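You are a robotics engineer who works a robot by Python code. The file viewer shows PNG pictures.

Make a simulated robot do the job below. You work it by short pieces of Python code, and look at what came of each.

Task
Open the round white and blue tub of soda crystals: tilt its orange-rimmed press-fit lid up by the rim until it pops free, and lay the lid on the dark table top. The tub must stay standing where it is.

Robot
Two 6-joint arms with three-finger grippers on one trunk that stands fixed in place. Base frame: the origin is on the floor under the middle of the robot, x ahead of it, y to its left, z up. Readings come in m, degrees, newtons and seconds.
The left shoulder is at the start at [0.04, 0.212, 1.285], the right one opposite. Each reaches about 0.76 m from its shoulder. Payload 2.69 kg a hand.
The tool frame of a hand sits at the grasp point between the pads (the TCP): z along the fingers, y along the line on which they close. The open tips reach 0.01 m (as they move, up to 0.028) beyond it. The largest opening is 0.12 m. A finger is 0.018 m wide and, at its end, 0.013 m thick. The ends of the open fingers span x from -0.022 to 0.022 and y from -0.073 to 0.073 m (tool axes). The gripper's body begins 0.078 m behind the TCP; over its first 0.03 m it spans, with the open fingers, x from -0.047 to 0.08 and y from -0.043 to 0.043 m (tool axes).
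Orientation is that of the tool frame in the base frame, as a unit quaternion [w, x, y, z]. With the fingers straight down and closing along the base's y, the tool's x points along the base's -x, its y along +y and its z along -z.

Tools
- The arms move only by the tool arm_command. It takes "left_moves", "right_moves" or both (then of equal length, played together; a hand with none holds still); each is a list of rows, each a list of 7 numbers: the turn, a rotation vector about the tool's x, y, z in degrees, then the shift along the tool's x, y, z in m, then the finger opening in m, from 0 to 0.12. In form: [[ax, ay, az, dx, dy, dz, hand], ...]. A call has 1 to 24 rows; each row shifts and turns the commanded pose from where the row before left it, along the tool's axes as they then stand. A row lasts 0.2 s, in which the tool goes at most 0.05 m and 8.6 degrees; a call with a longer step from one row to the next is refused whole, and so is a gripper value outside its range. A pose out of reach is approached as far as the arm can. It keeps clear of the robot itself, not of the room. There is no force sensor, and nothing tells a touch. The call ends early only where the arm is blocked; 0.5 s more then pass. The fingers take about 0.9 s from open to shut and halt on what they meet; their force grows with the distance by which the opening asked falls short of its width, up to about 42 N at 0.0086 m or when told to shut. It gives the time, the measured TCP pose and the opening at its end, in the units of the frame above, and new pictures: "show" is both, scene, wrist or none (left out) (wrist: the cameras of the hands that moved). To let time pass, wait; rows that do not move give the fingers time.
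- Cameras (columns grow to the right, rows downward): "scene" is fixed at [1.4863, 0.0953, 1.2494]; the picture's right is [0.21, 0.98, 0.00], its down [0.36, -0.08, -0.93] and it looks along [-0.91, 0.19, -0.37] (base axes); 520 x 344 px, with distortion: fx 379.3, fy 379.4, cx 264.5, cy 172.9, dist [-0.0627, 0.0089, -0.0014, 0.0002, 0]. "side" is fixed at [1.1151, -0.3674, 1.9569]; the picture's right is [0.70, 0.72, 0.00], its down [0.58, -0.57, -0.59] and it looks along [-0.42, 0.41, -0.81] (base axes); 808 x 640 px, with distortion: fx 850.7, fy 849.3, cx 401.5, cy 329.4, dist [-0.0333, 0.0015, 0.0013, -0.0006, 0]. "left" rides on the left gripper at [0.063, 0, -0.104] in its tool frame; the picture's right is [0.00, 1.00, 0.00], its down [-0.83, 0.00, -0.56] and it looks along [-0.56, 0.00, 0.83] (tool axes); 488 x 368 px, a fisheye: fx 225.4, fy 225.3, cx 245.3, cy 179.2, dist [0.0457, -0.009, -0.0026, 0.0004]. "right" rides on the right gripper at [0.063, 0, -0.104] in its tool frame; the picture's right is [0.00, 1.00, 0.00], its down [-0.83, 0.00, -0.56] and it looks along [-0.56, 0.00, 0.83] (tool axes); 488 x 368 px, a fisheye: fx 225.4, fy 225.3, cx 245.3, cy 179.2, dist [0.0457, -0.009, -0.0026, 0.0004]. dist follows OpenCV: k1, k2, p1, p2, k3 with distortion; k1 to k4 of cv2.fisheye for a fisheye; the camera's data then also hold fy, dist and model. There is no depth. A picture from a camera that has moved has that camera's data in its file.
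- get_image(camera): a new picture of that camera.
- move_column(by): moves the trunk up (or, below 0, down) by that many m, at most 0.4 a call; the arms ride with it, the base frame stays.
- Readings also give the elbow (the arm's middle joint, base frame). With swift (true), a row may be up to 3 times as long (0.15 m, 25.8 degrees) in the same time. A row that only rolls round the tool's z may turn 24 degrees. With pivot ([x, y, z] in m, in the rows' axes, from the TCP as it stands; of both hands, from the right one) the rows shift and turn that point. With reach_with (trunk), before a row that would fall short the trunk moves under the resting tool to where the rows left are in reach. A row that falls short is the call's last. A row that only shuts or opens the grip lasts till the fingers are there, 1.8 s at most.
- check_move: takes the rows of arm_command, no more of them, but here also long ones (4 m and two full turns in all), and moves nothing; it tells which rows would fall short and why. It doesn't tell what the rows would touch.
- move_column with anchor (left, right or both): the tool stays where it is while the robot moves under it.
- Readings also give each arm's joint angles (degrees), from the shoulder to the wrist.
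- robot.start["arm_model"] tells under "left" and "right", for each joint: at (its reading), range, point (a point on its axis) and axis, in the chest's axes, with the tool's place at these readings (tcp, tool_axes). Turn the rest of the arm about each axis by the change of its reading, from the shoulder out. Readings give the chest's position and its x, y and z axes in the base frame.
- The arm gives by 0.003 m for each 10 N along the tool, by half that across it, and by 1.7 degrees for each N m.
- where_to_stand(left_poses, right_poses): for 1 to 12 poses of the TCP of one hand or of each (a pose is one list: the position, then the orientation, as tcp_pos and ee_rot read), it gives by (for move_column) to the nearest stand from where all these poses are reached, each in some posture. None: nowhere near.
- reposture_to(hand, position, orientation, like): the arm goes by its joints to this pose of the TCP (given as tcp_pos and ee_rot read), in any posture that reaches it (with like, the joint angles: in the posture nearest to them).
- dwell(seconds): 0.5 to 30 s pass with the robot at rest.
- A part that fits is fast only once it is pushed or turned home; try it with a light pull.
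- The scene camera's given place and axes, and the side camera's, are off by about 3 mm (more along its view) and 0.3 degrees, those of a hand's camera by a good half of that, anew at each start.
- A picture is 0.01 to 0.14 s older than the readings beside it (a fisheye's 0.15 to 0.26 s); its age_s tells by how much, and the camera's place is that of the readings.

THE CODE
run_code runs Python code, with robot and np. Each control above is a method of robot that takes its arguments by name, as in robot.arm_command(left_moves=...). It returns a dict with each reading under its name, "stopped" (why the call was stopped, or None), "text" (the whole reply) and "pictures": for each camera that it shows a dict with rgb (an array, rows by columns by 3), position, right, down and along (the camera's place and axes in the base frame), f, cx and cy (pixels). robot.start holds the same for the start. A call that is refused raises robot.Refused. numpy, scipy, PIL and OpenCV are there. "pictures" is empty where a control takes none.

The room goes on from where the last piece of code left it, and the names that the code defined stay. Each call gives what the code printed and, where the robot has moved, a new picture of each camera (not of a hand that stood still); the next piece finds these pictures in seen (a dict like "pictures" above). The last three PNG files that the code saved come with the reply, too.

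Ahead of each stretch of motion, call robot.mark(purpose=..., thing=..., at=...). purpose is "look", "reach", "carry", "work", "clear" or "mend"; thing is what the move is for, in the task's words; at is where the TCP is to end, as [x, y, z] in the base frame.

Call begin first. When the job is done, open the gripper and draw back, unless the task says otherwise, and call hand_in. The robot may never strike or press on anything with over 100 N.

Request:
begin()

```text
The code runs in /workdir/runs/start0.
time: 0.0
left_tcp_pos: [0.3007, 0.4361, 0.9499]
left_ee_rot: [0.0, 0.0, 1.0, 0.001]
left_gripper_width: 0.1198
left_joint angles: [-1.7, 64.5, 0.0, 107.8, 65.1, -95.9, 16.1]
left_elbow: [0.0639, 0.476, 1.1583]
right_tcp_pos: [0.4543, -0.2115, 0.9115]
right_ee_rot: [0.0, -0.001, 1.0, 0.0]
right_gripper_width: 0.1199
right_joint angles: [33.6, 0.0, 0.0, 81.2, 0.0, -114.8, 0.0]
right_elbow: [0.2274, -0.2086, 1.058]
trunk travel left (down, up): [-0.411, 0.086]
chest position: [-0.0003, 0.0001, 1.2849]
chest axes: [[1.0, 0.0, -0.0002], [0.0, 1.0, -0.0002], [0.0002, 0.0002, 1.0]]
at 0 s; pictures: scene, right, left, side
```

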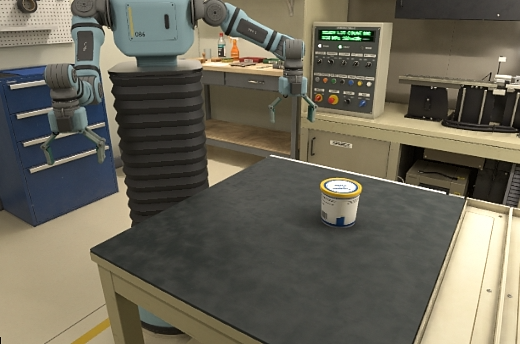

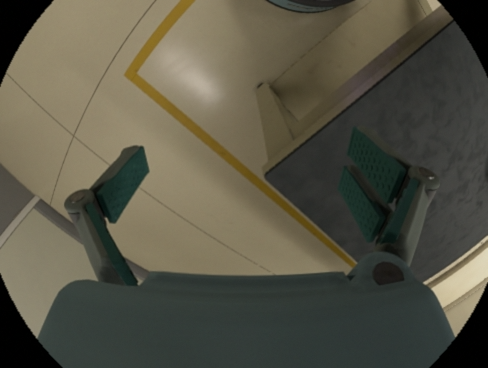

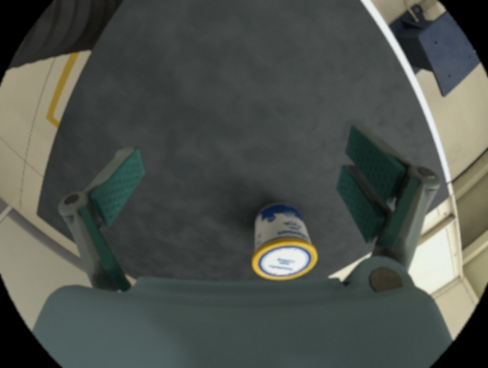

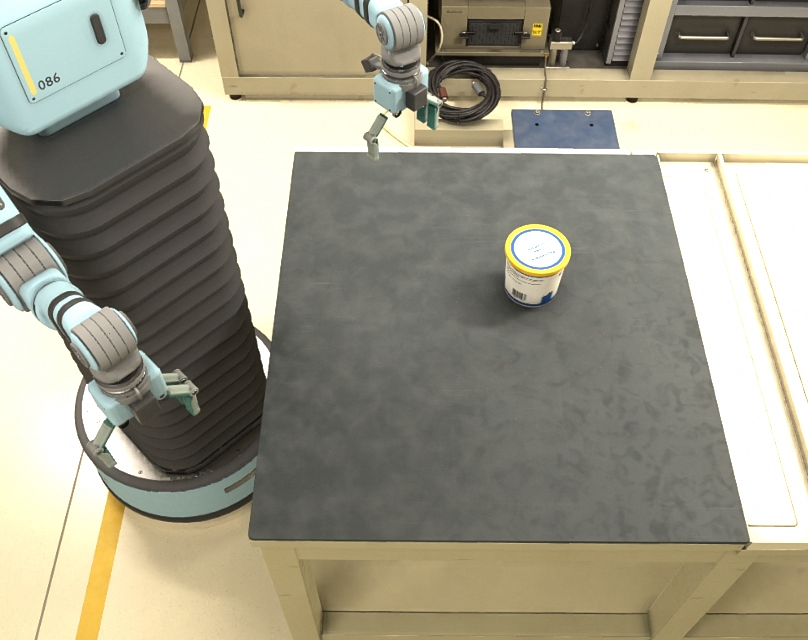

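```python
from PIL import Image
import cv2
S=robot.start
print(S.keys())
for k,v in S['pictures'].items():
    print(k,{a:(b if a!='rgb' else b.shape) for a,b in v.items()})
print(S['arm_model'])
def crop(p,box,s,name):
    im=Image.fromarray(p['rgb']).crop(box); im=im.resize((im.width*s,im.height*s),Image.BICUBIC); im.save(name)
P=S['pictures']
crop(P['side'],(488,210,588,320),9,'a.png')
crop(P['scene'],(305,165,375,240),12,'b.png')
crop(P['left'],(240,190,330,290),9,'c.png')
```

```text
dict_keys(['stopped', 'text', 'time', 'left_tcp_pos', 'left_ee_rot', 'left_gripper_width', 'left_joint angles', 'left_elbow', 'right_tcp_pos', 'right_ee_rot', 'right_gripper_width', 'right_joint angles', 'right_elbow', 'trunk travel left (down, up)', 'chest position', 'chest axes', 'pictures', 'arm_model'])
scene {'position': array([1.4863, 0.0953, 1.2494]), 'right': array([0.2055, 0.9787, 0.    ]), 'down': array([ 0.3647, -0.0766, -0.928 ]), 'along': array([-0.9082,  0.1907, -0.3726]), 'f': 379.3, 'cx': 264.5, 'cy': 172.9, 'fy': 379.4, 'dist': array([-0.0627,  0.0089, -0.0014,  0.0002,  0.    ]), 'model': 'radial', 'age_s': 0.045, 'rgb': (344, 520, 3)}
right {'position': array([ 0.3919, -0.2127,  1.0134]), 'right': array([-3.9e-03,  1.0e+00, -1.0e-04]), 'down': array([0.8322, 0.0034, 0.5546]), 'along': array([ 0.5546,  0.002 , -0.8322]), 'f': 225.4, 'cx': 245.3, 'cy': 179.2, 'fy': 225.3, 'dist': array([ 0.0457, -0.009 , -0.0026,  0.0004]), 'model': 'fisheye', 'age_s': 0.18, 'rgb': (368, 488, 3)}
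left {'position': array([0.2365, 0.4353, 1.0537]), 'right': array([ 4.8e-03,  1.0e+00, -6.0e-04]), 'down': array([ 0.8327, -0.0036,  0.5537]), 'along': array([ 0.5537, -0.0032, -0.8327]), 'f': 225.4, 'cx': 245.3, 'cy': 179.2, 'fy': 225.3, 'dist': array([ 0.0457, -0.009 , -0.0026,  0.0004]), 'model': 'fisheye', 'age_s': 0.24, 'rgb': (368, 488, 3)}
side {'position': array([ 1.1151, -0.3674,  1.9569]), 'right': array([0.6984, 0.7157, 0.    ]), 'down': array([ 0.5803, -0.5663, -0.5853]), 'along': array([-0.4189,  0.4088, -0.8108]), 'f': 850.7, 'cx': 401.5, 'cy': 329.4, 'fy': 849.3, 'dist': array([-0.0333,  0.0015,  0.0013, -0.0006,  0.    ]), 'model': 'radial', 'age_s': 0.032, 'rgb': (640, 808, 3)}
{'left': {'at': [-1.7, 64.53, 0.0, 107.76, 65.12, -95.9, 16.07], 'range': [[-66.0, 170.0], [-23.0, 147.0], [0.0, 0.0], [2.0, 144.0], [-164.0, 164.0], [-115.0, 115.0], [-172.0, 172.0]], 'point': [[0.0398, 0.1472, 0.0001], [0.0398, 0.2118, 0.0001], [0.0387, 0.2912, -0.0376], [0.0638, 0.4765, -0.1266], [0.145, 0.4793, -0.1304], [0.3002, 0.4346, -0.1137], [0.3002, 0.4346, -0.1687]], 'axis': [[0.0, -1.0, -0.0002], [0.9996, 0.0, -0.0296], [0.0, 0.0, 0.0], [-0.0267, -0.4299, -0.9025], [-0.9558, 0.2753, -0.1029], [-0.2768, -0.9609, -0.0003], [-0.0002, -0.0002, 1.0]], 'slides': [False, False, False, False, False, False, False], 'tcp': [0.3003, 0.4346, -0.3341], 'tool_axes': [[-1.0, 0.0, -0.0002], [0.0, 1.0, 0.0002], [0.0002, 0.0002, -1.0]]}, 'right': {'at': [33.64, 0.0, 0.0, 81.17, 0.0, -114.82, 0.01], 'range': [[-66.0, 170.0], [-23.0, 147.0], [0.0, 0.0], [2.0, 144.0], [-164.0, 164.0], [-115.0, 115.0], [-172.0, 172.0]], 'point': [[0.0398, -0.1476, 0.0001], [0.0398, -0.2123, 0.0001], [0.0885, -0.2123, -0.0731], [0.2253, -0.2123, -0.2286], [0.3063, -0.2123, -0.2216], [0.4537, -0.2123, -0.1535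], [0.4538, -0.2123, -0.2085]], 'axis': [[0.0, -1.0, -0.0002], [-0.8324, 0.0001, -0.5542], [0.0, 0.0, 0.0], [0.0, -1.0, -0.0001], [0.9076, -0.0001, 0.4198], [0.0, -1.0, -0.0001], [0.0001, 0.0001, -1.0]], 'slides': [False, False, False, False, False, False, False], 'tcp': [0.4538, -0.2123, -0.3739], 'tool_axes': [[-1.0, 0.0002, -0.0001], [0.0002, 1.0, 0.0001], [0.0001, 0.0001, -1.0]]}}
at 0 s; pictures: a.png, b.png, c.png
```

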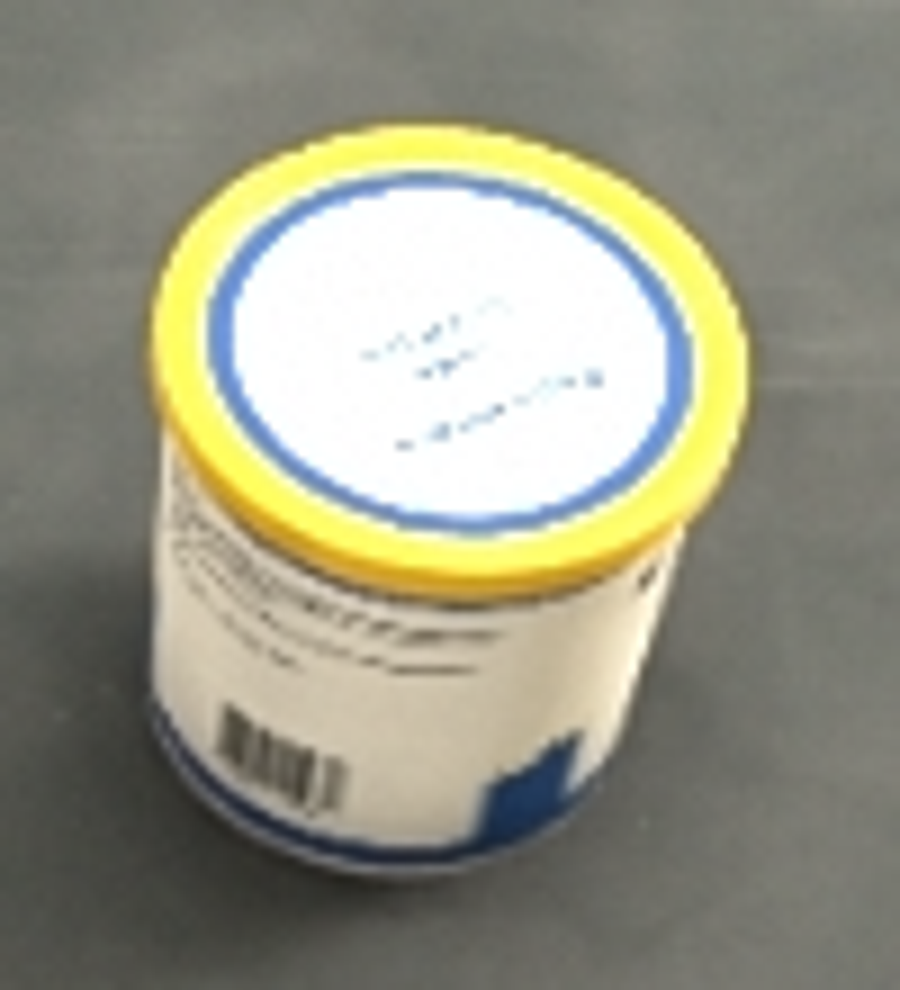

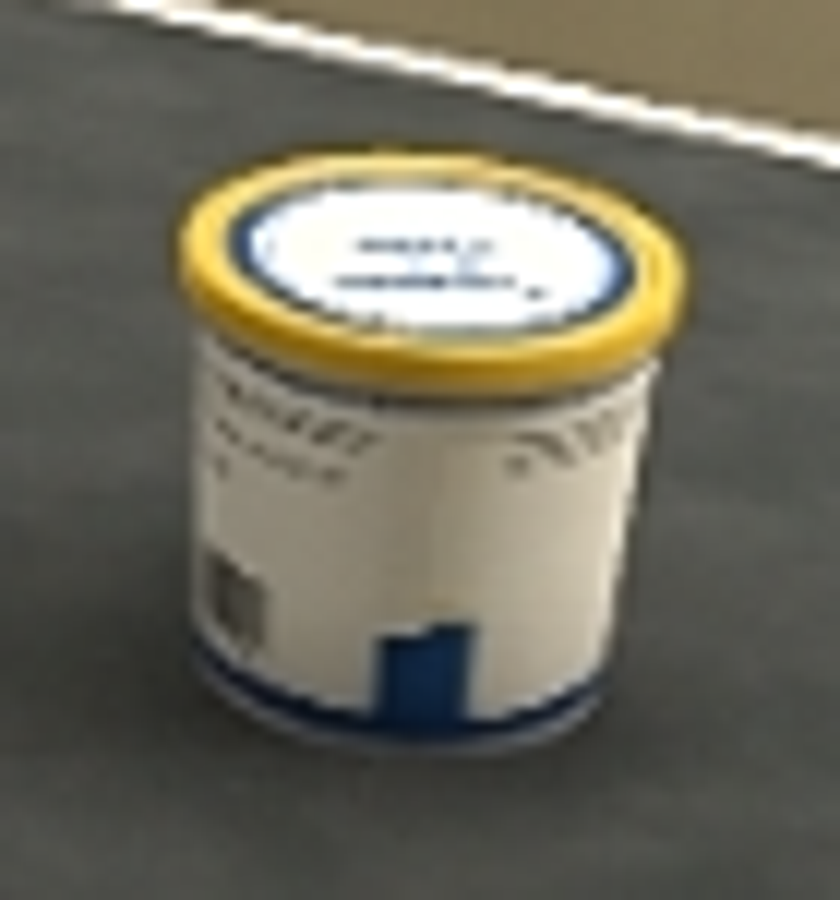

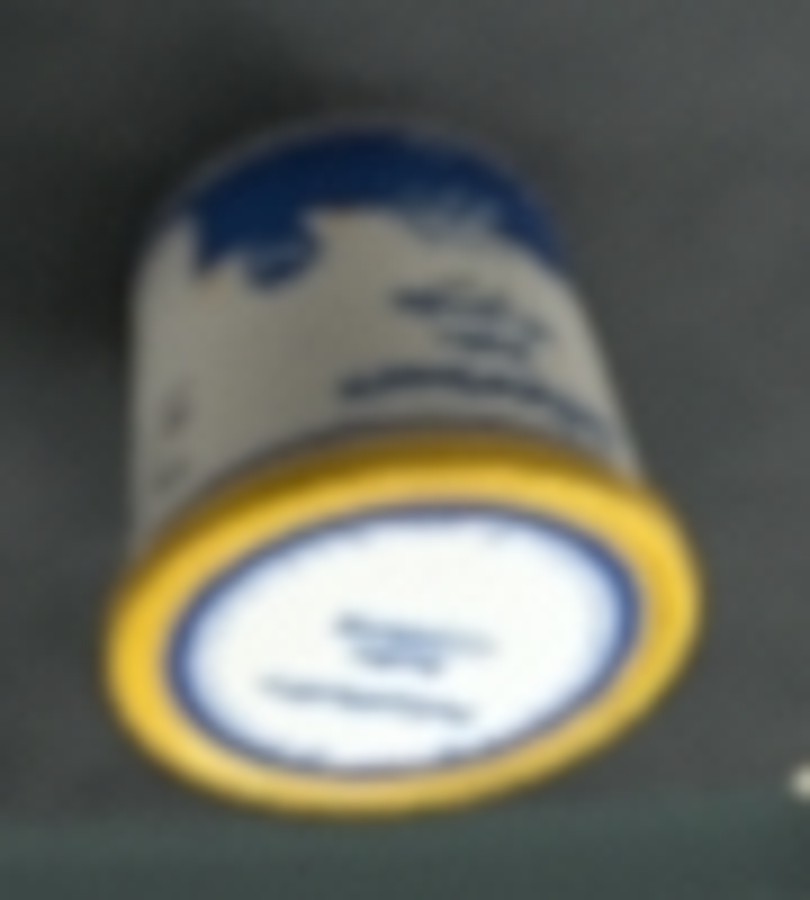

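```python
from scipy.optimize import least_squares
from scipy.spatial.transform import Rotation as Rot
def camR(p): return np.array([p['right'],p['down'],p['along']])
def KK(p): return np.array([[p['f'],0,p['cx']],[0,p['fy'],p['cy']],[0,0,1.]])
def proj(p,X):
    X=np.atleast_2d(np.array(X,float)); c=(X-p['position'])@camR(p).T
    if p['model']=='fisheye':
        r=np.hypot(c[:,0],c[:,1]); th=np.arctan2(r,c[:,2]); k=p['dist']
        td=th*(1+k[0]*th**2+k[1]*th**4+k[2]*th**6+k[3]*th**8)
        return np.c_[p['f']*td*c[:,0]/r+p['cx'],p['fy']*td*c[:,1]/r+p['cy']]
    return cv2.projectPoints(c,np.zeros(3),np.zeros(3),KK(p),np.array(p['dist']))[0][:,0]
def ray(p,uv):
    uv=np.array(uv,float).reshape(-1,1,2)
    if p['model']=='fisheye': n=cv2.fisheye.undistortPoints(uv,KK(p),np.array(p['dist']))[:,0]
    else: n=cv2.undistortPoints(uv,KK(p),np.array(p['dist']))[:,0]
    d=np.c_[n,np.ones(len(n))]@camR(p); return d/np.linalg.norm(d,axis=1)[:,None]
def tri(obs):
    A=np.zeros((3,3));b=np.zeros(3)
    for p,uv in obs:
        d=ray(p,uv)[0];M=np.eye(3)-np.outer(d,d);A+=M;b+=M@p['position']
    X=np.linalg.solve(A,b)
    return X,[ (proj(p,X)[0]-uv).round(1) for p,uv in obs]
def onz(p,uv,z):
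    d=ray(p,uv);t=(z-p['position'][2])/d[:,2];return p['position']+d*t[:,None]
f=lambda b,s,u,v:(b[0]+(u+.5)/s-.5,b[1]+(v+.5)/s-.5)
print(tri([(P['side'],f((488,210),9,450,353)),(P['scene'],f((305,165),12,433,257)),(P['left'],f((240,190),9,404,640))]))
print(tri([(P['side'],(250,539)),(P['scene'],(90,249)),(P['right'],(264,176))]))
print(tri([(P['side'],(295,153)),(P['scene'],(269,156))]))
print(tri([(P['side'],(656,155)),(P['scene'],(465,198))]))
crop(P['side'],(0,0,808,640),2,'a.png')
crop(P['scene'],(0,0,520,344),3,'b.png')
crop(P['right'],(0,0,488,368),3,'c.png')
```

```text
(array([0.56931203, 0.50538964, 0.81565598]), [array([0.8, 0.4]), array([-1. , -0.1]), array([ 1.2, -0. ])])
(array([ 0.59004977, -0.1806185 ,  0.70605746]), [array([ 0.5, -1.5]), array([-1.2,  0.6]), array([ 0.6, -0.1])])
(array([-0.02726292,  0.4306233 ,  0.70405478]), [array([ 0.8, -1.1]), array([-0.5,  0.4])])
(array([0.51724805, 0.98498689, 0.70202241]), [array([ 1.2, -1. ]), array([-0.8,  0.4])])
at 0 s; pictures: a.png, b.png, c.png
```

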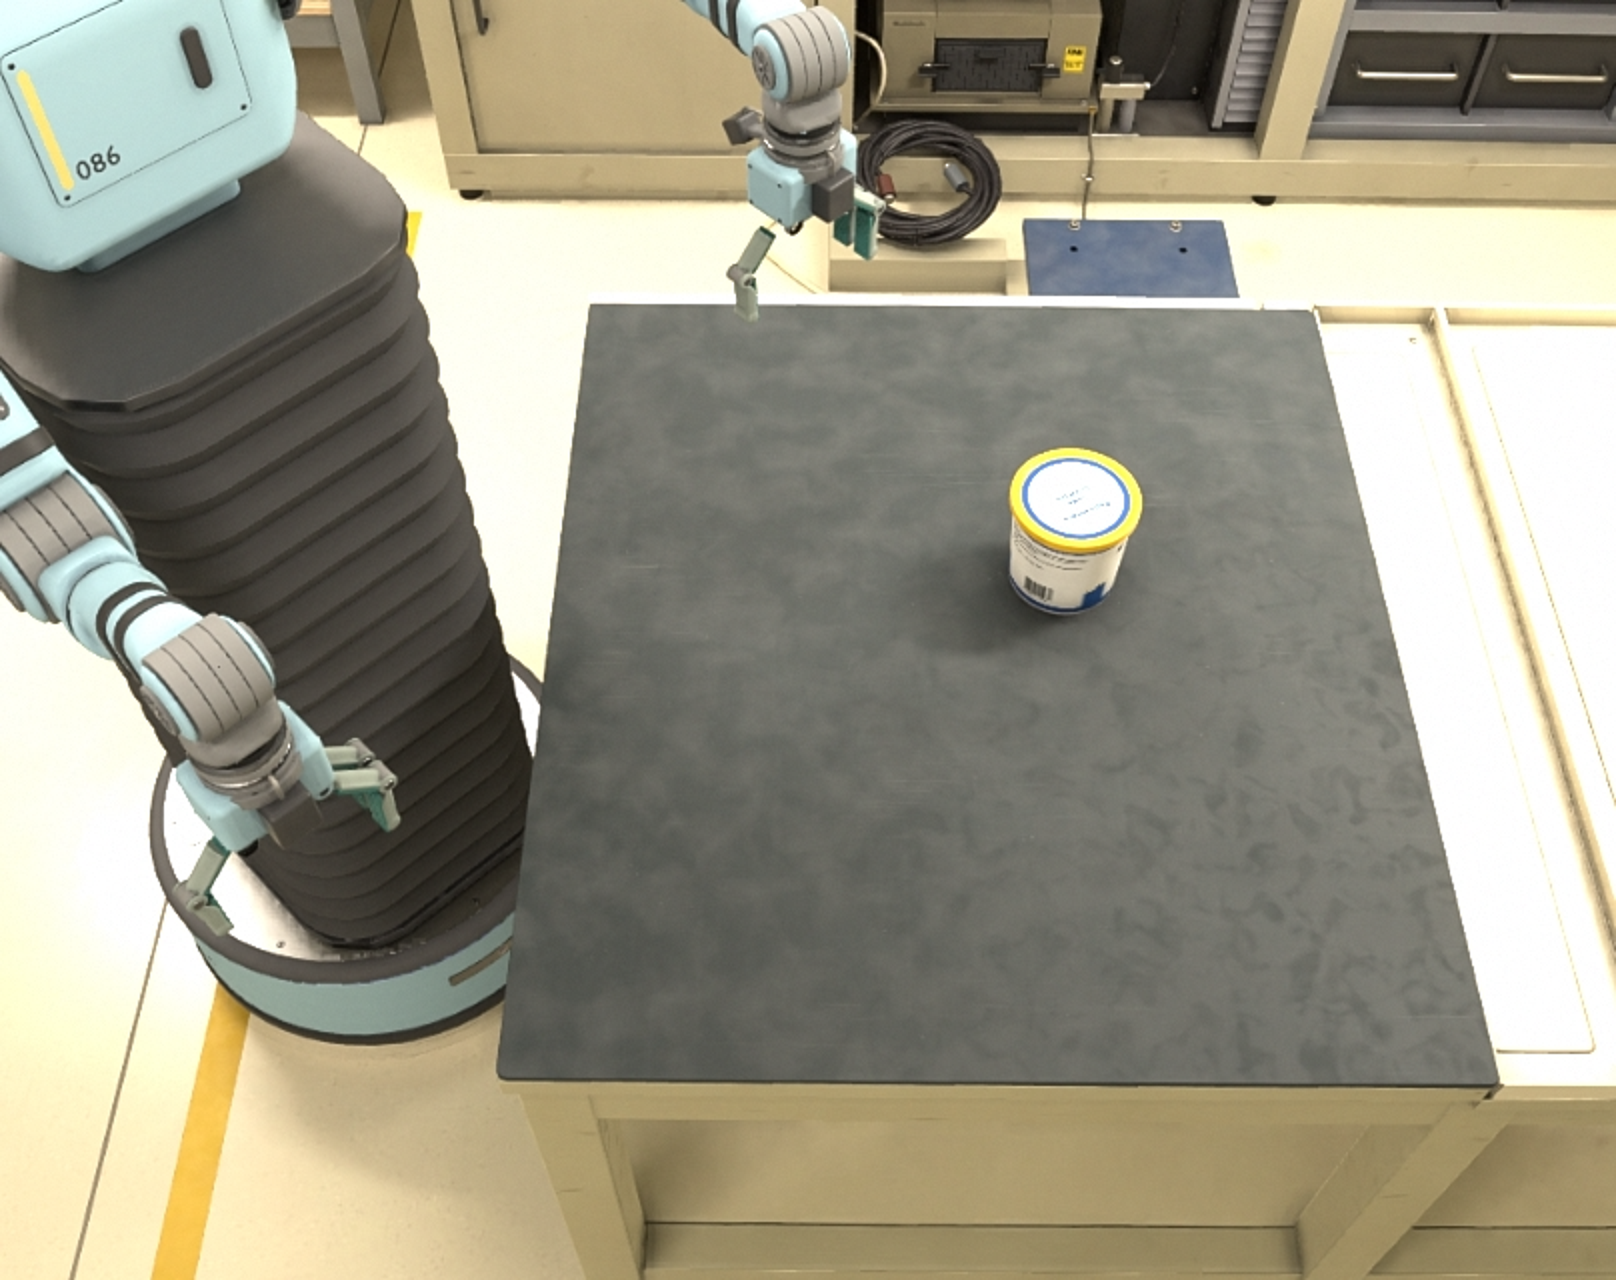

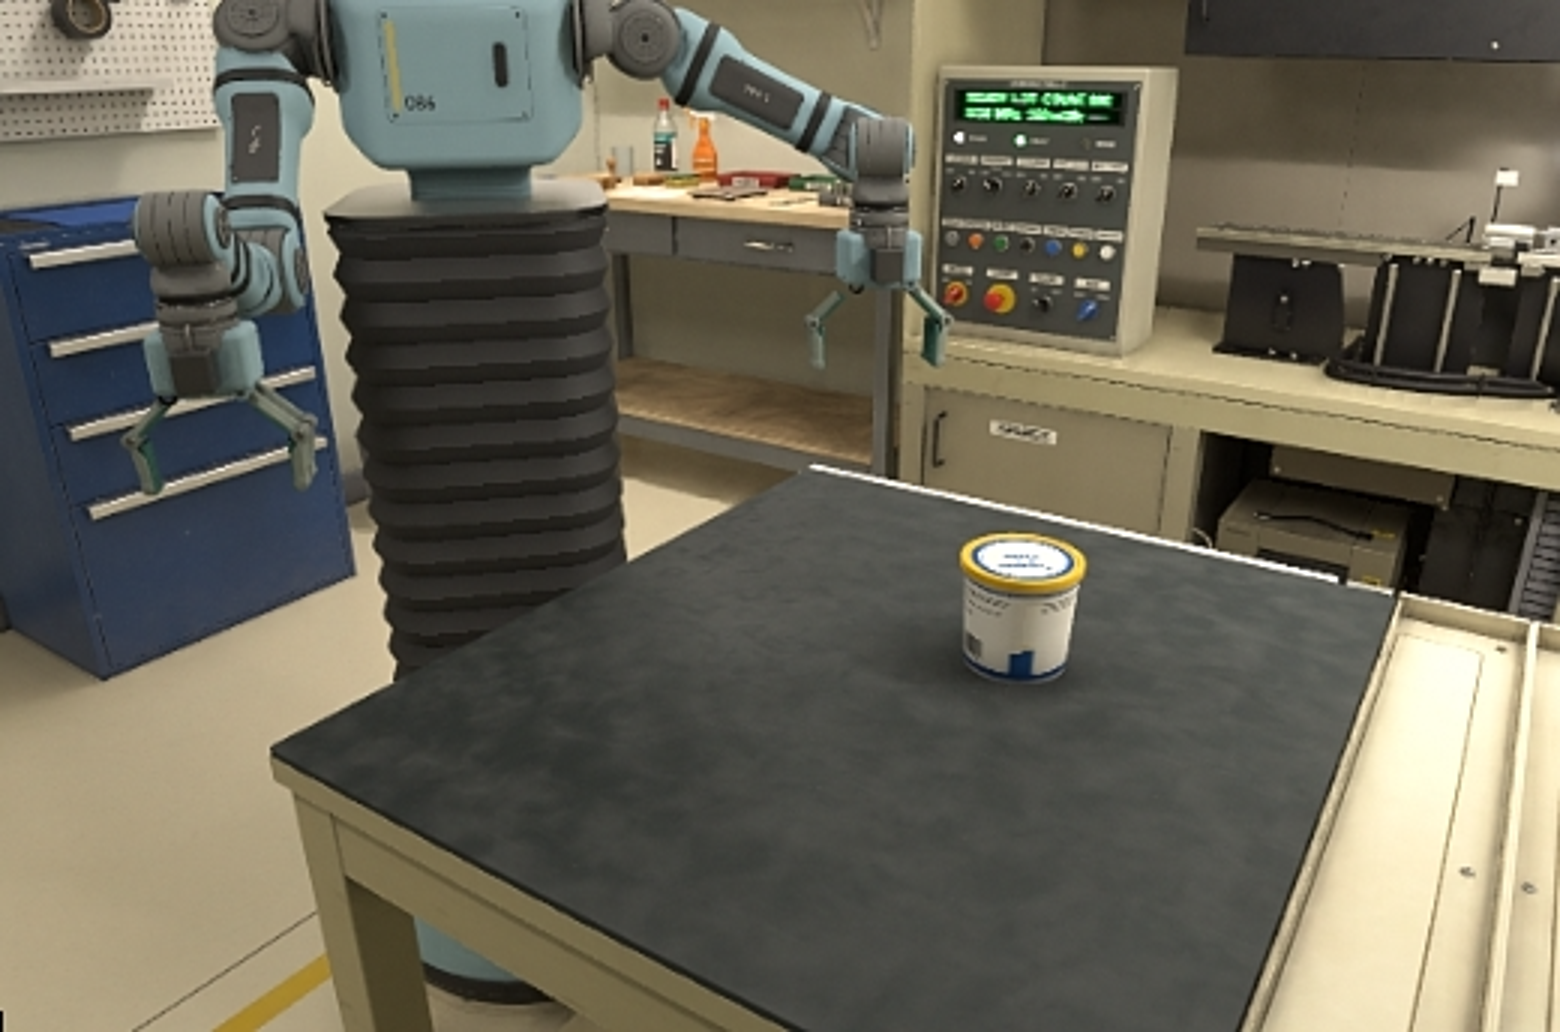

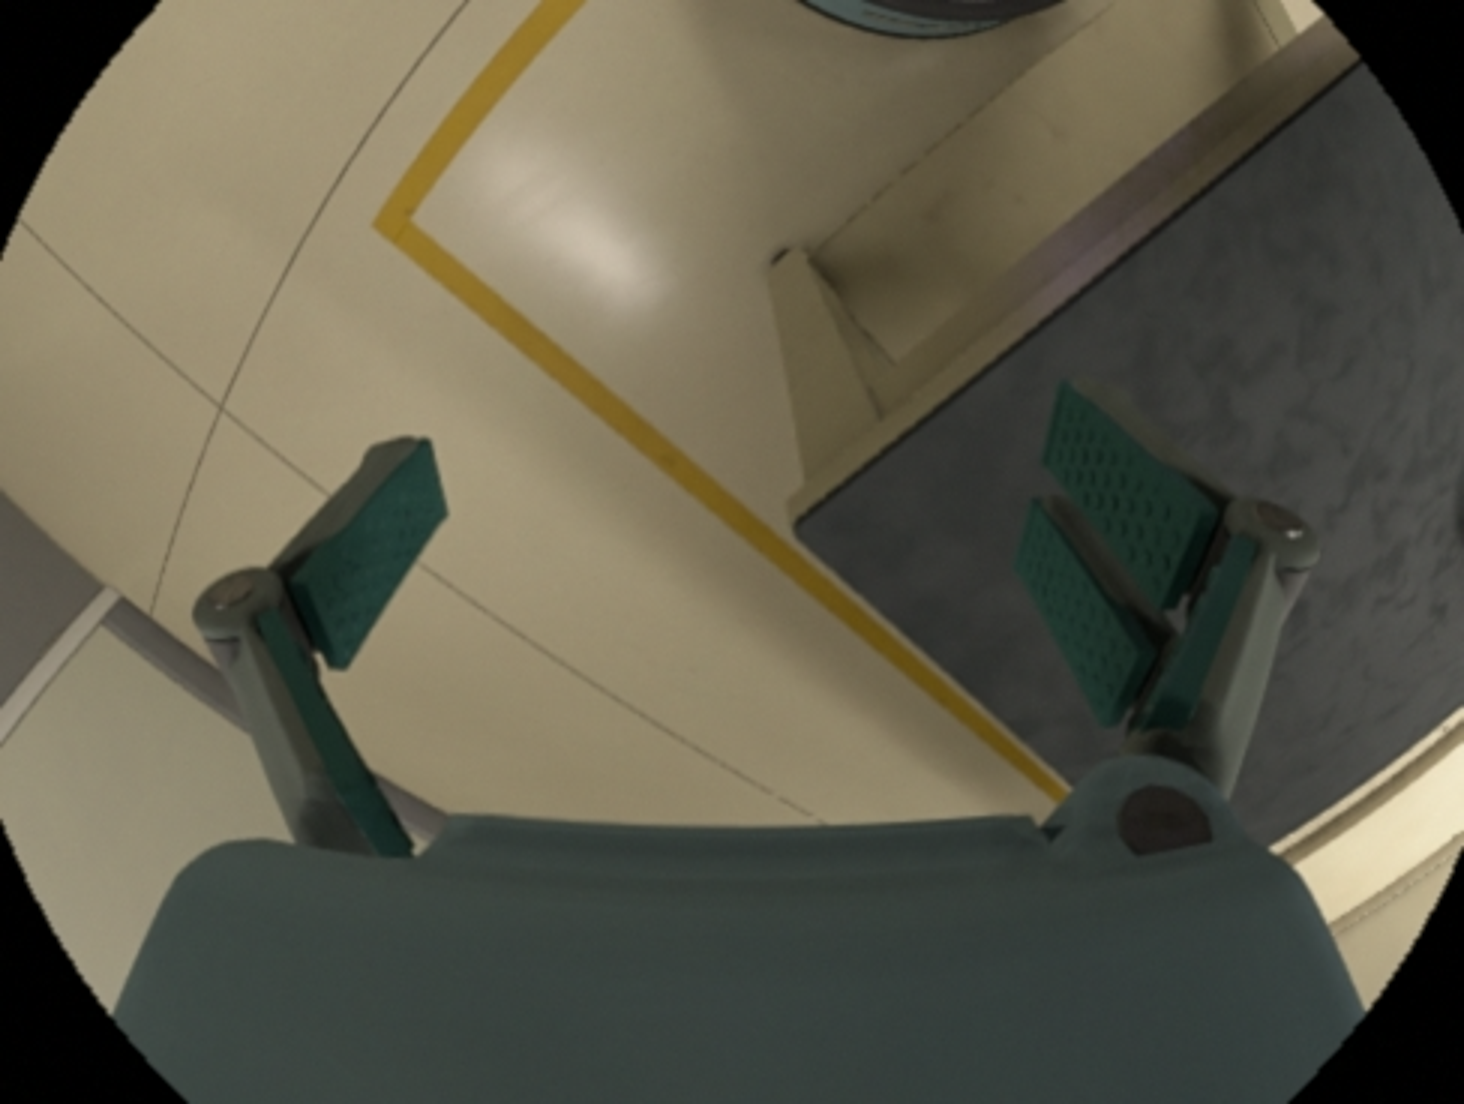

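```python
def yellow_contour(p,box,s=8):
    im=np.array(Image.fromarray(p['rgb']).crop(box).resize(((box[2]-box[0])*s,(box[3]-box[1])*s),Image.BICUBIC)).astype(float)
    y=(im[...,0]+im[...,1])/2-im[...,2]
    return im,y
def circ(c,r,z,n=180):
    a=np.linspace(0,2*np.pi,n,endpoint=False);return np.c_[c[0]+r*np.cos(a),c[1]+r*np.sin(a),np.full(n,z)]
def overlay(p,box,s,curves,name):
    im=np.array(Image.fromarray(p['rgb']).crop(box).resize(((box[2]-box[0])*s,(box[3]-box[1])*s),Image.BICUBIC))
    cols=[(255,0,0),(0,255,0),(0,255,255),(255,0,255),(255,128,0),(0,0,0)]
    for i,C in enumerate(curves):
        uv=(proj(p,C)-box[:2]+.5)*s-.5
        for q in uv: cv2.circle(im,(int(round(q[0])),int(round(q[1]))),1,cols[i%6],-1)
    Image.fromarray(im).save(name)
boxes={'side':(488,210,588,320),'scene':(305,165,375,240),'left':(240,190,330,290)}
pts={}
for k,b in boxes.items():
    im,y=yellow_contour(P[k],b)
    m=(y>55).astype(np.uint8)
    cs,_=cv2.findContours(m,cv2.RETR_EXTERNAL,cv2.CHAIN_APPROX_NONE)
    c=max(cs,key=cv2.contourArea)[:,0]
    pts[k]=(c[::10]+.5)/8-.5+b[:2]
def sdist(poly,q):
    h=cv2.convexHull((poly*100).astype(np.float32))
    return np.array([cv2.pointPolygonTest(h,(float(a*100),float(b*100)),True) for a,b in q])/100
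def res(x):
    r=[]
    for i,k in enumerate(pts):
        C=np.r_[circ(x[:2],x[2],x[3]),circ(x[:2],x[2],x[3]-x[4])]
        off=x[5+2*i:7+2*i]
        r+=list(sdist(proj(P[k],C)+off,pts[k]))+list(off*0.5)
    return np.array(r)
o=least_squares(res,[.569,.505,.057,.815,.008,0,0,0,0,0,0],diff_step=None,x_scale=[.001]*5+[1]*6,jac='3-point',loss='soft_l1',f_scale=.5) if False else None
def jac(fun,x,h):
    return np.array([(fun(x+np.eye(len(x))[i]*h[i])-fun(x-np.eye(len(x))[i]*h[i]))/(2*h[i]) for i in range(len(x))]).T
h=[2e-4]*5+[.1]*6
o=least_squares(res,[.569,.505,.057,.815,.008,0,0,0,0,0,0],jac=lambda x:jac(res,x,h),x_scale=h)
print(o.x.round(4),np.std(o.fun))
x=o.x
for (k,b),n,s in zip(boxes.items(),'abc',(9,12,9)):
    overlay(P[k],b,s,[circ(x,x[2],x[3]),circ(x,x[2],x[3]-x[4]),circ(x,.052,.80),circ(x,.048,.706)],n+'.png')
```

```text
[ 0.5753  0.5042  0.0591  0.8203  0.0078 -3.2685 -1.7792  0.4381  0.0567
 -0.2209 -1.7053] 0.19304303237145687
at 0 s; pictures: a.png, b.png, c.png
```

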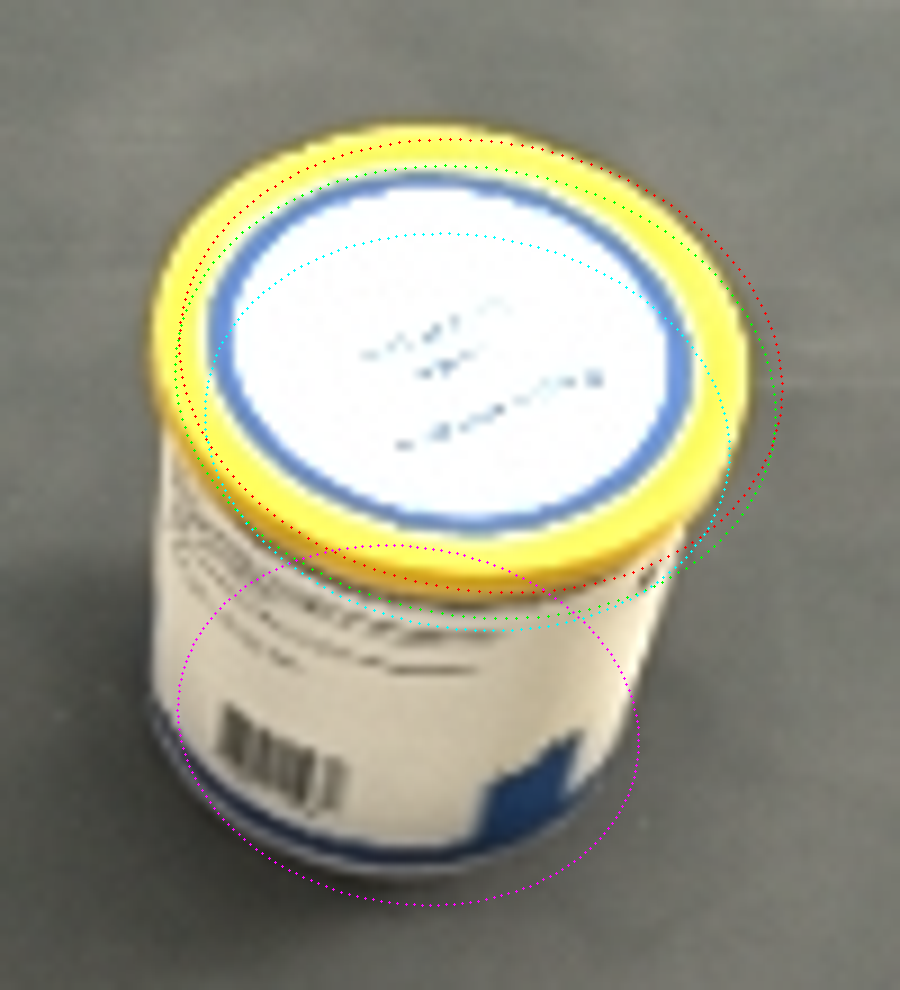

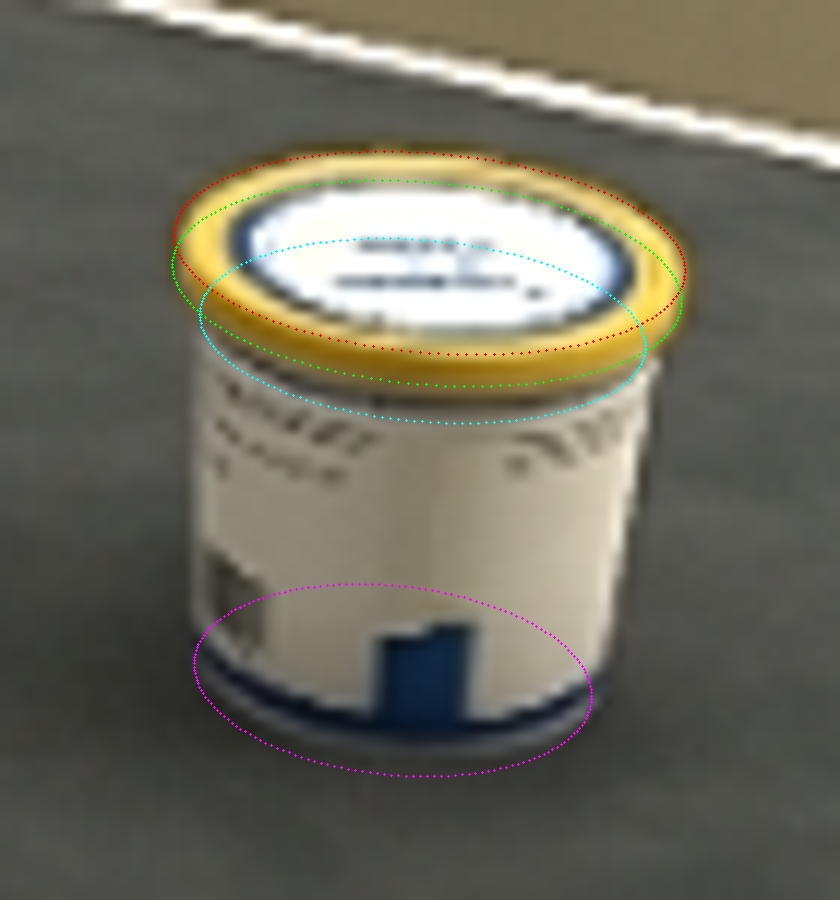

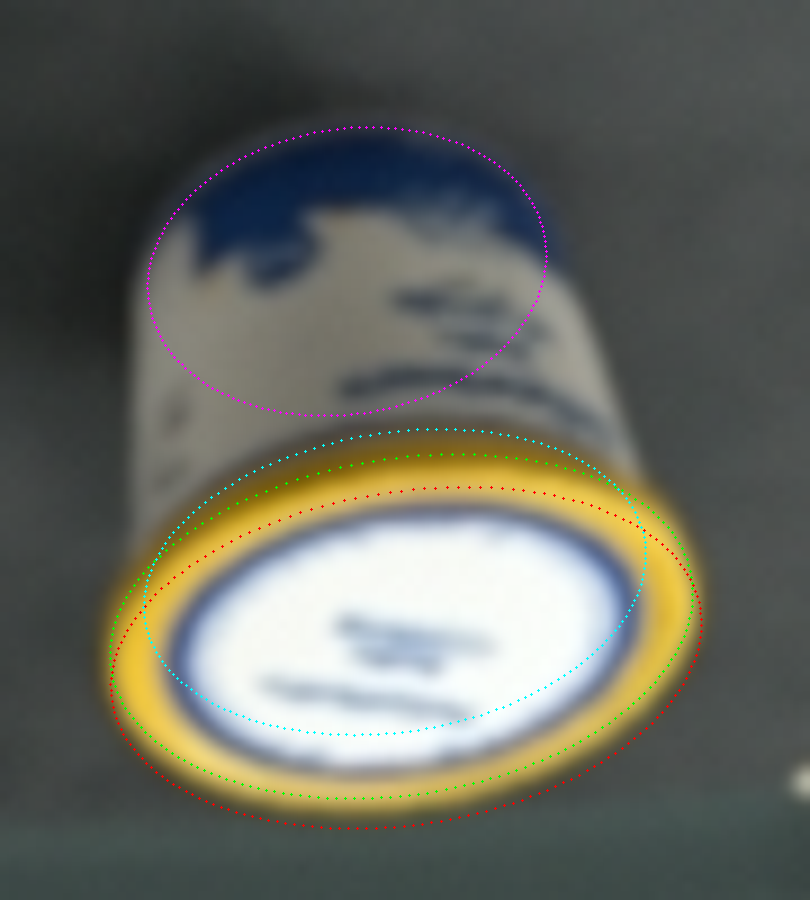

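```python
def Rg(psi,phi,roll=0):
    ps,ph=np.radians([psi,phi])
    z=np.array([np.sin(ph)*np.cos(ps),np.sin(ph)*np.sin(ps),-np.cos(ph)]);y=np.array([-np.sin(ps),np.cos(ps),0]);x=np.cross(y,z)
    R=np.c_[x,y,z]
    return Rot.from_rotvec(np.radians(roll)*np.array([np.cos(ps),np.sin(ps),0])).as_matrix()@R
def q_of(R):
    q=Rot.from_matrix(R).as_quat();return [q[3],q[0],q[1],q[2]]
def R_of(q): return Rot.from_quat([q[1],q[2],q[3],q[0]]).as_matrix()
AM=S['arm_model']['left']
def FK(q,chest):
    p=np.array(AM['tcp']);R=np.array(AM['tool_axes']).T
    for i in range(6,-1,-1):
        if i==2: continue
        r=Rot.from_rotvec(np.radians(q[i]-AM['at'][i])*np.array(AM['axis'][i])).as_matrix();c=np.array(AM['point'][i])
        p=c+r@(p-c);R=r@R
    return p+chest,R
idx=[0,1,3,4,5,6]
def IK(p,R,chestz,q0=None):
    q0=np.array(AM['at'] if q0 is None else q0,float)
    def fun(v):
        q=q0.copy();q[idx]=v;pp,RR=FK(q,np.array([0,0,chestz]))
        return np.r_[(pp-p)*10,Rot.from_matrix(RR@R.T).as_rotvec()]
    rg=np.array(AM['range'])[idx]
    o=least_squares(fun,np.clip(q0[idx],rg[:,0]+.01,rg[:,1]-.01),bounds=(rg[:,0],rg[:,1]))
    q=q0.copy();q[idx]=o.x;return q.round(1),round(float(np.linalg.norm(o.fun)),4)
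C=np.array([.571,.505,.813])
for dz in (0,-.1,-.15,-.2):
    for phi in (20,25,30,35,45):
        print(dz,phi,[IK(C,Rg(29,phi,r),1.285+dz) for r in (0,-12)])
for phi in (20,25,30,35):
    print(phi,robot.where_to_stand(left_poses=[list(C)+q_of(Rg(29,phi,r)) for r in (0,-12,12)])['text'])
print(robot.where_to_stand(right_poses=[[.55,.48,.75]+q_of(Rg(53,90))])['text'])
```

```text
0 20 [(array([ 49.5,  24.6,   0. ,  12. ,  14.7, -30.8,   4.2]), 0.3758), (array([ 48.3,  26.9,   0. ,  12. ,  32.2, -30.5,  -4.9]), 0.3912)]
0 25 [(array([ 48.7,  24.3,   0. ,  12. ,  14.5, -28. ,   4.7]), 0.3188), (array([ 47.6,  26.7,   0. ,  12. ,  33.6, -27.7,  -5.7]), 0.3351)]
0 30 [(array([ 47.9,  24.1,   0. ,  12. ,  14.1, -25. ,   5.3]), 0.2661), (array([ 46.7,  26.4,   0. ,  12. ,  35.3, -24.7,  -6.8]), 0.2832)]
0 35 [(array([ 46.9,  23.8,   0. ,  12. ,  13.5, -21.5,   6.2]), 0.2191), (array([ 45.7,  26.1,   0. ,  12. ,  37.6, -21.3,  -8.4]), 0.2369)]
0 45 [(array([ 44.5,  23.1,   0. ,  12. ,  10. , -13.3,  10.4]), 0.1512), (array([ 43.4,  25.2,   0. ,  12. ,  45.5, -13.4, -15. ]), 0.1698)]
-0.1 20 [(array([ 62.8,  27.4,   0. ,  12. ,  11.5, -52.5,   2. ]), 0.1102), (array([ 61.2,  31.2,   0. ,  12. ,  28.5, -52.1,  -5.3]), 0.1243)]
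-0.1 25 [(array([ 62.4,  27.3,   0. ,  12. ,  11.6, -50.7,   2.1]), 0.0367), (array([ 60.6,  31.3,   0. ,  12. ,  30. , -50.2,  -6.2]), 0.0519)]
-0.1 30 [(array([ 52.3,  27.8,   0. ,  29.8,  13.6, -55.8,   6.1]), 0.0), (array([ 52.7,  31.8,   0. ,  25.2,  31.7, -52.8,  -1.6]), 0.0)]
-0.1 35 [(array([ 44.4,  28.3,   0. ,  41.8,  14. , -55.3,  10.2]), 0.0), (array([ 43.4,  32.3,   0. ,  39.4,  31.9, -52. ,   5.1]), 0.0)]
-0.1 45 [(array([ 34.3,  28.5,   0. ,  53.8,  11.1, -47.9,  17.2]), 0.0), (array([ 32.8,  32.2,   0. ,  52.3,  28.5, -43.4,  14.2]), 0.0)]
-0.15 20 [(array([ 69.4,  28.3,   0. ,  12. ,   9.1, -61.8,   1.4]), 0.0418), (array([ 67.9,  32.5,   0. ,  12. ,  25.3, -61.4,  -4.7]), 0.0539)]
-0.15 25 [(array([ 59.1,  28.9,   0. ,  30.6,  12.4, -68. ,   4.7]), 0.0), (array([ 59.3,  33.2,   0. ,  26.8,  28.4, -65.4,  -0.2]), 0.0)]
-0.15 30 [(array([ 50.4,  29.8,   0. ,  44.7,  14.4, -68.8,   8.6]), 0.0), (array([ 49.2,  34.3,   0. ,  42.7,  30.7, -65.7,   6.2]), 0.0)]
-0.15 35 [(array([ 44.2,  30.4,   0. ,  53.4,  14.8, -66.7,  11.9]), 0.0), (array([ 42.5,  34.9,   0. ,  51.9,  31. , -62.8,  10.9]), 0.0)]
-0.15 45 [(array([ 34.5,  31.1,   0. ,  64.4,  12.7, -58.7,  18.2]), 0.0), (array([ 32.5,  35.3,   0. ,  63.3,  27.9, -53.6,  19.2]), 0.0)]
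-0.2 20 [(array([ 75.9,  28.8,   0. ,  12. ,   6.4, -69.5,   1. ]), 0.0018), (array([ 74.5,  33.3,   0. ,  12. ,  21.7, -69.2,  -3.9]), 0.0118)]
-0.2 25 [(array([ 60. ,  30.2,   0. ,  40.5,  12.5, -78.7,   5.8]), 0.0), (array([ 59.1,  34.9,   0. ,  38.5,  27.8, -76.2,   4.3]), 0.0)]
-0.2 30 [(array([ 52.7,  31.2,   0. ,  52. ,  14.5, -78.3,   9.1]), 0.0), (array([ 51.1,  36.1,   0. ,  50.6,  30.1, -74.9,   9.4]), 0.0)]
-0.2 35 [(array([ 46.8,  32.1,   0. ,  60.1,  15.4, -75.9,  12.2]), 0.0), (array([ 44.8,  37. ,   0. ,  59. ,  30.9, -71.7,  13.8]), 0.0)]
-0.2 45 [(array([ 37. ,  33.3,   0. ,  71.3,  14.3, -68. ,  18.3]), 0.0), (array([ 34.7,  38. ,   0. ,  70.5,  28.5, -62.6,  21.8]), 0.0)]
20 by: None
25 by: None
30 by: -0.3
35 by: -0.3
by: None
at 0 s; pictures: scene, side
```

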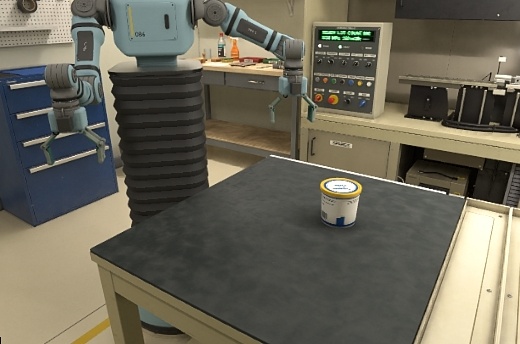

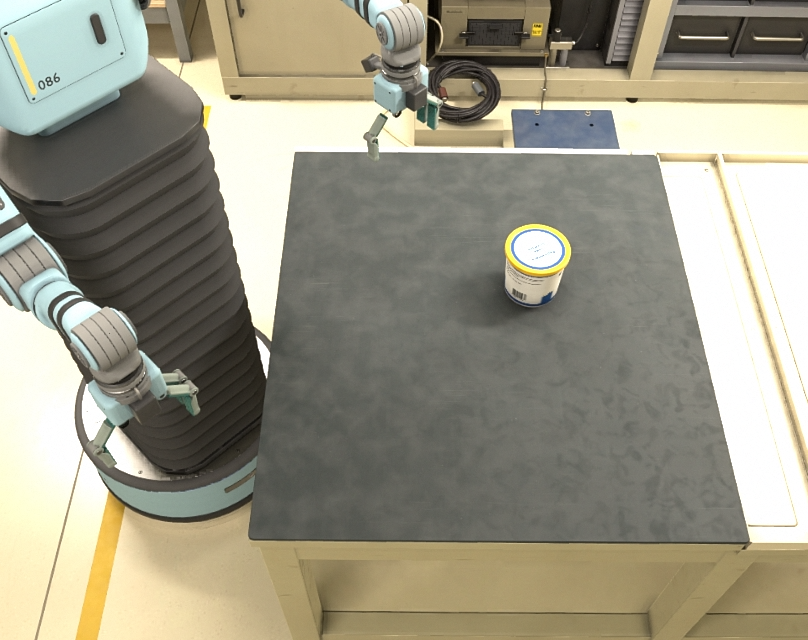

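```python
tp=np.array(S['left_tcp_pos']);tR=R_of(S['left_ee_rot'])
def seg(a,b,n=25): return np.linspace(a,b,n)
def pad(x0,x1,y,z0=-.028,z1=.01):
    return np.r_[seg([x0,y,z0],[x0,y,z1]),seg([x0,y,z1],[x1,y,z1]),seg([x1,y,z1],[x1,y,z0]),seg([x1,y,z0],[x0,y,z0])]
pads=[pad(-.009,.009,-.06),pad(.004,.022,.06),pad(-.022,-.004,.06)]
W=[tp+q@tR.T for q in pads]
overlay(P['left'],(50,130,170,250),8,W,'a.png')
overlay(P['left'],(325,115,455,255),8,W,'b.png')
print(tR.T@(P['left']['position']-tp), camR(P['left'])@tR)
```

```text
[ 0.0642     -0.0005924  -0.10380139] [[-0.0048      0.9999968   0.0026    ]
 [-0.8327     -0.00249259 -0.55370609]
 [-0.5537     -0.00486539  0.83269193]]
at 0 s; pictures: a.png, b.png
```

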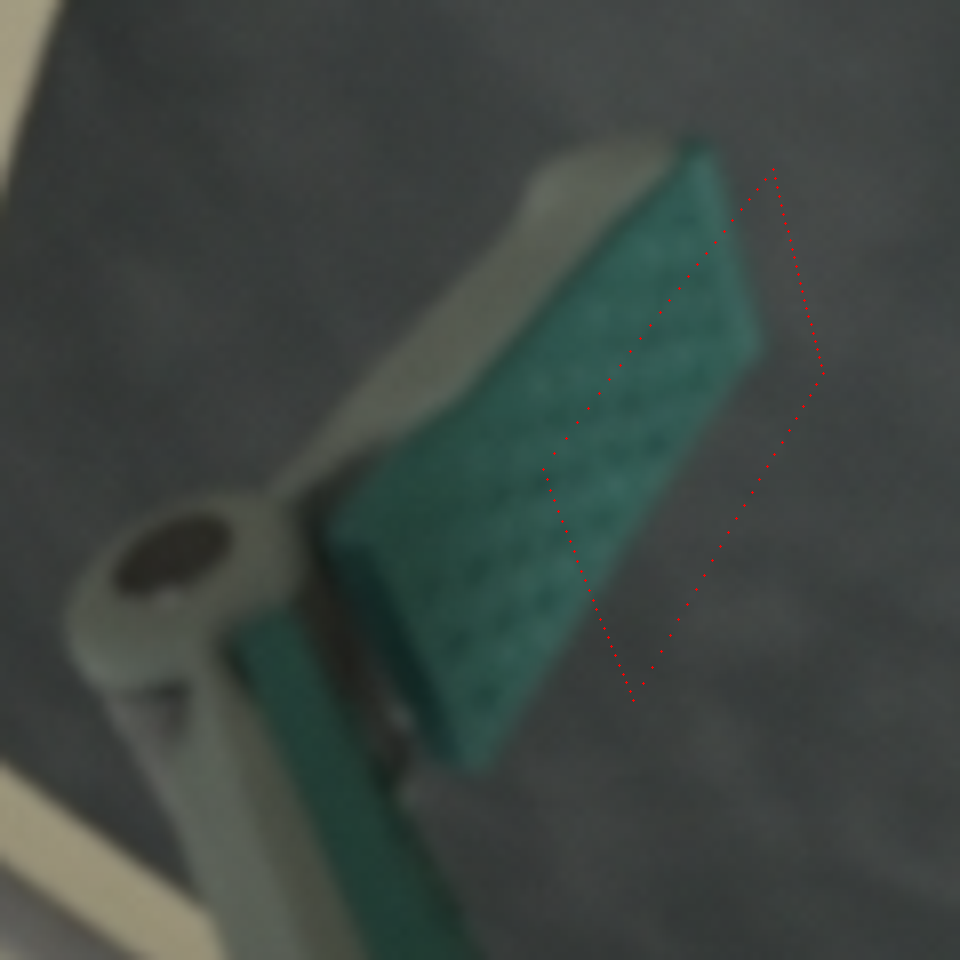

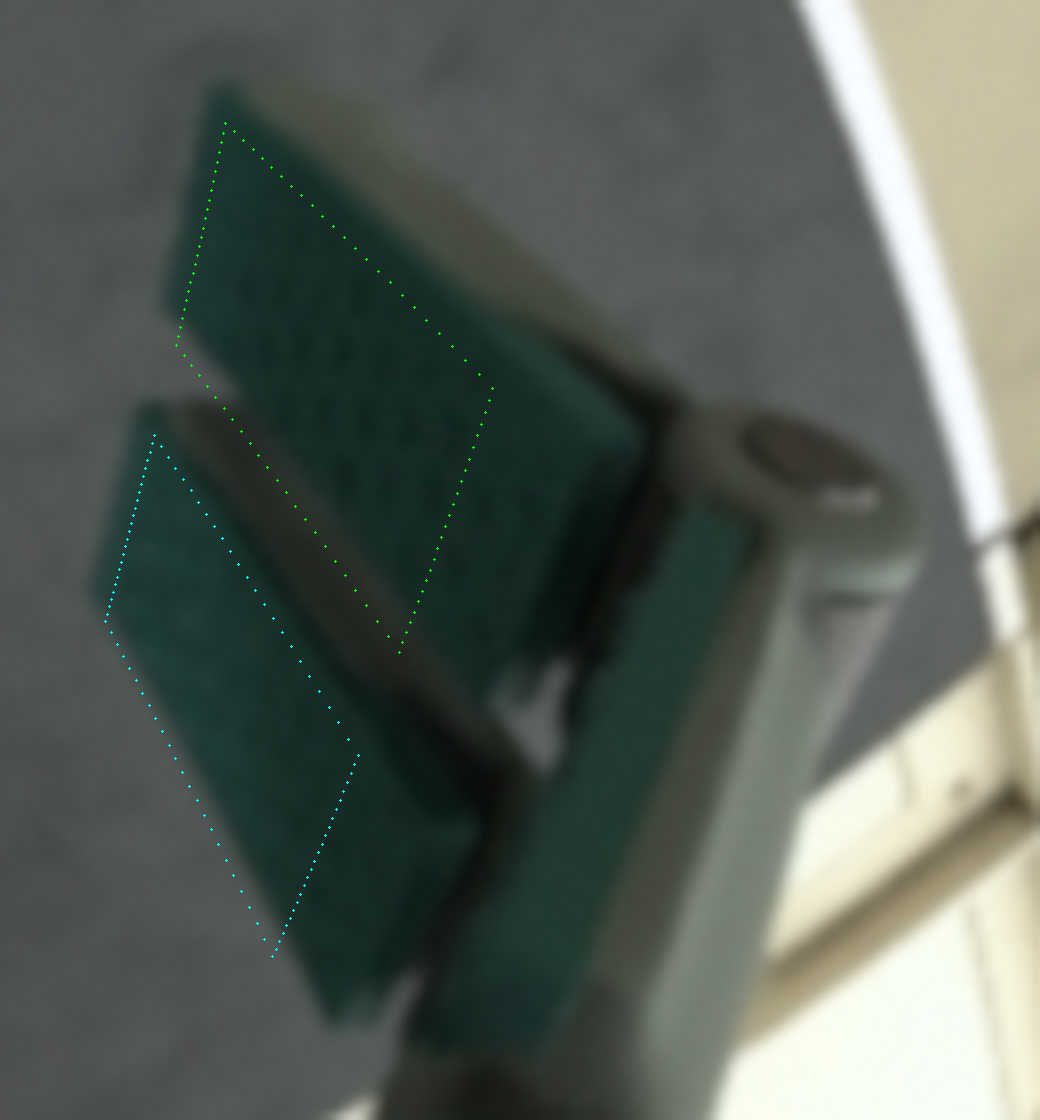

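```python
obsuv=np.array([f((50,130),8,713,141),f((50,130),8,766,348),f((325,115),8,213,82),f((325,115),8,162,310),f((325,115),8,140,403),f((325,115),8,87,598)])
model=np.array([[.009,-.06,.01],[-.009,-.06,.01],[.022,.06,.01],[.004,.06,.01],[-.004,.06,.01],[-.022,.06,.01]])
camT0=dict(P['left']);camT0['position']=tR.T@(P['left']['position']-tp)
Rc=camR(P['left'])@tR
def mkcam(x):
    c=dict(camT0);c['position']=camT0['position']+x[:3];R=Rc@Rot.from_rotvec(x[3:6]).as_matrix()
    c['right'],c['down'],c['along']=R;return c
def r2(x):
    m=model.copy();m[:,1]*=1+x[6]/.06;m[:,2]+=x[7]
    return np.r_[(proj(mkcam(x),m)-obsuv).ravel()/.4,x[:3]/.002,x[3:6]/np.radians(.2),x[6]/.0005,x[7]/.0007]
o=least_squares(r2,np.zeros(8),x_scale=.001);print(o.x.round(4),o.fun.round(1));calx=o.x
camT=mkcam(calx);print(camT['position'])
# base corners of pads: solve y,z given x
for uv,xx in [(f((50,130),8,325,530),.009),(f((50,130),8,480,772),-.009),(f((325,115),8,610,450),.022),(f((325,115),8,335,1025),-.022)]:
    d=ray(camT,uv)[0];t=(xx-camT['position'][0])/d[0];print((camT['position']+t*d).round(4))
def handcam(pic,pos,quat):
    R=R_of(quat);c=dict(pic);c['position']=np.array(pos)+R@camT['position']
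    c['right'],c['down'],c['along']=camR(camT)@R.T;return c
L0=handcam(P['left'],S['left_tcp_pos'],S['left_ee_rot'])
print(tri([(P['side'],f((488,210),9,450,353)),(P['scene'],f((305,165),12,433,257)),(L0,f((240,190),9,404,640))]))
crop(P['right'],(50,130,170,250),8,'a.png')
crop(P['side'],(350,60,450,170),9,'b.png')
crop(P['scene'],(255,65,330,130),12,'c.png')
```

```text
[-0.0034  0.0027  0.0016  0.0025  0.0016 -0.0004  0.0003 -0.0002] [-0.  -0.5  0.3 -0.  -0.8 -0.1 -0.1  0.4 -0.1  0.6  1.1 -0.2 -1.7  1.4
  0.8  0.7  0.5 -0.1  0.6 -0.3]
[ 0.06079796  0.00215329 -0.10216263]
[ 0.009  -0.0649 -0.0369]
[-0.009  -0.0621 -0.0368]
[ 0.022   0.0616 -0.0387]
[-0.022   0.0625 -0.036 ]
(array([0.56945985, 0.50625284, 0.8160966 ]), [array([1.2, 0. ]), array([-0.7, -0.3]), array([ 0.2, -0.5])])
at 0 s; pictures: a.png, b.png, c.png
```

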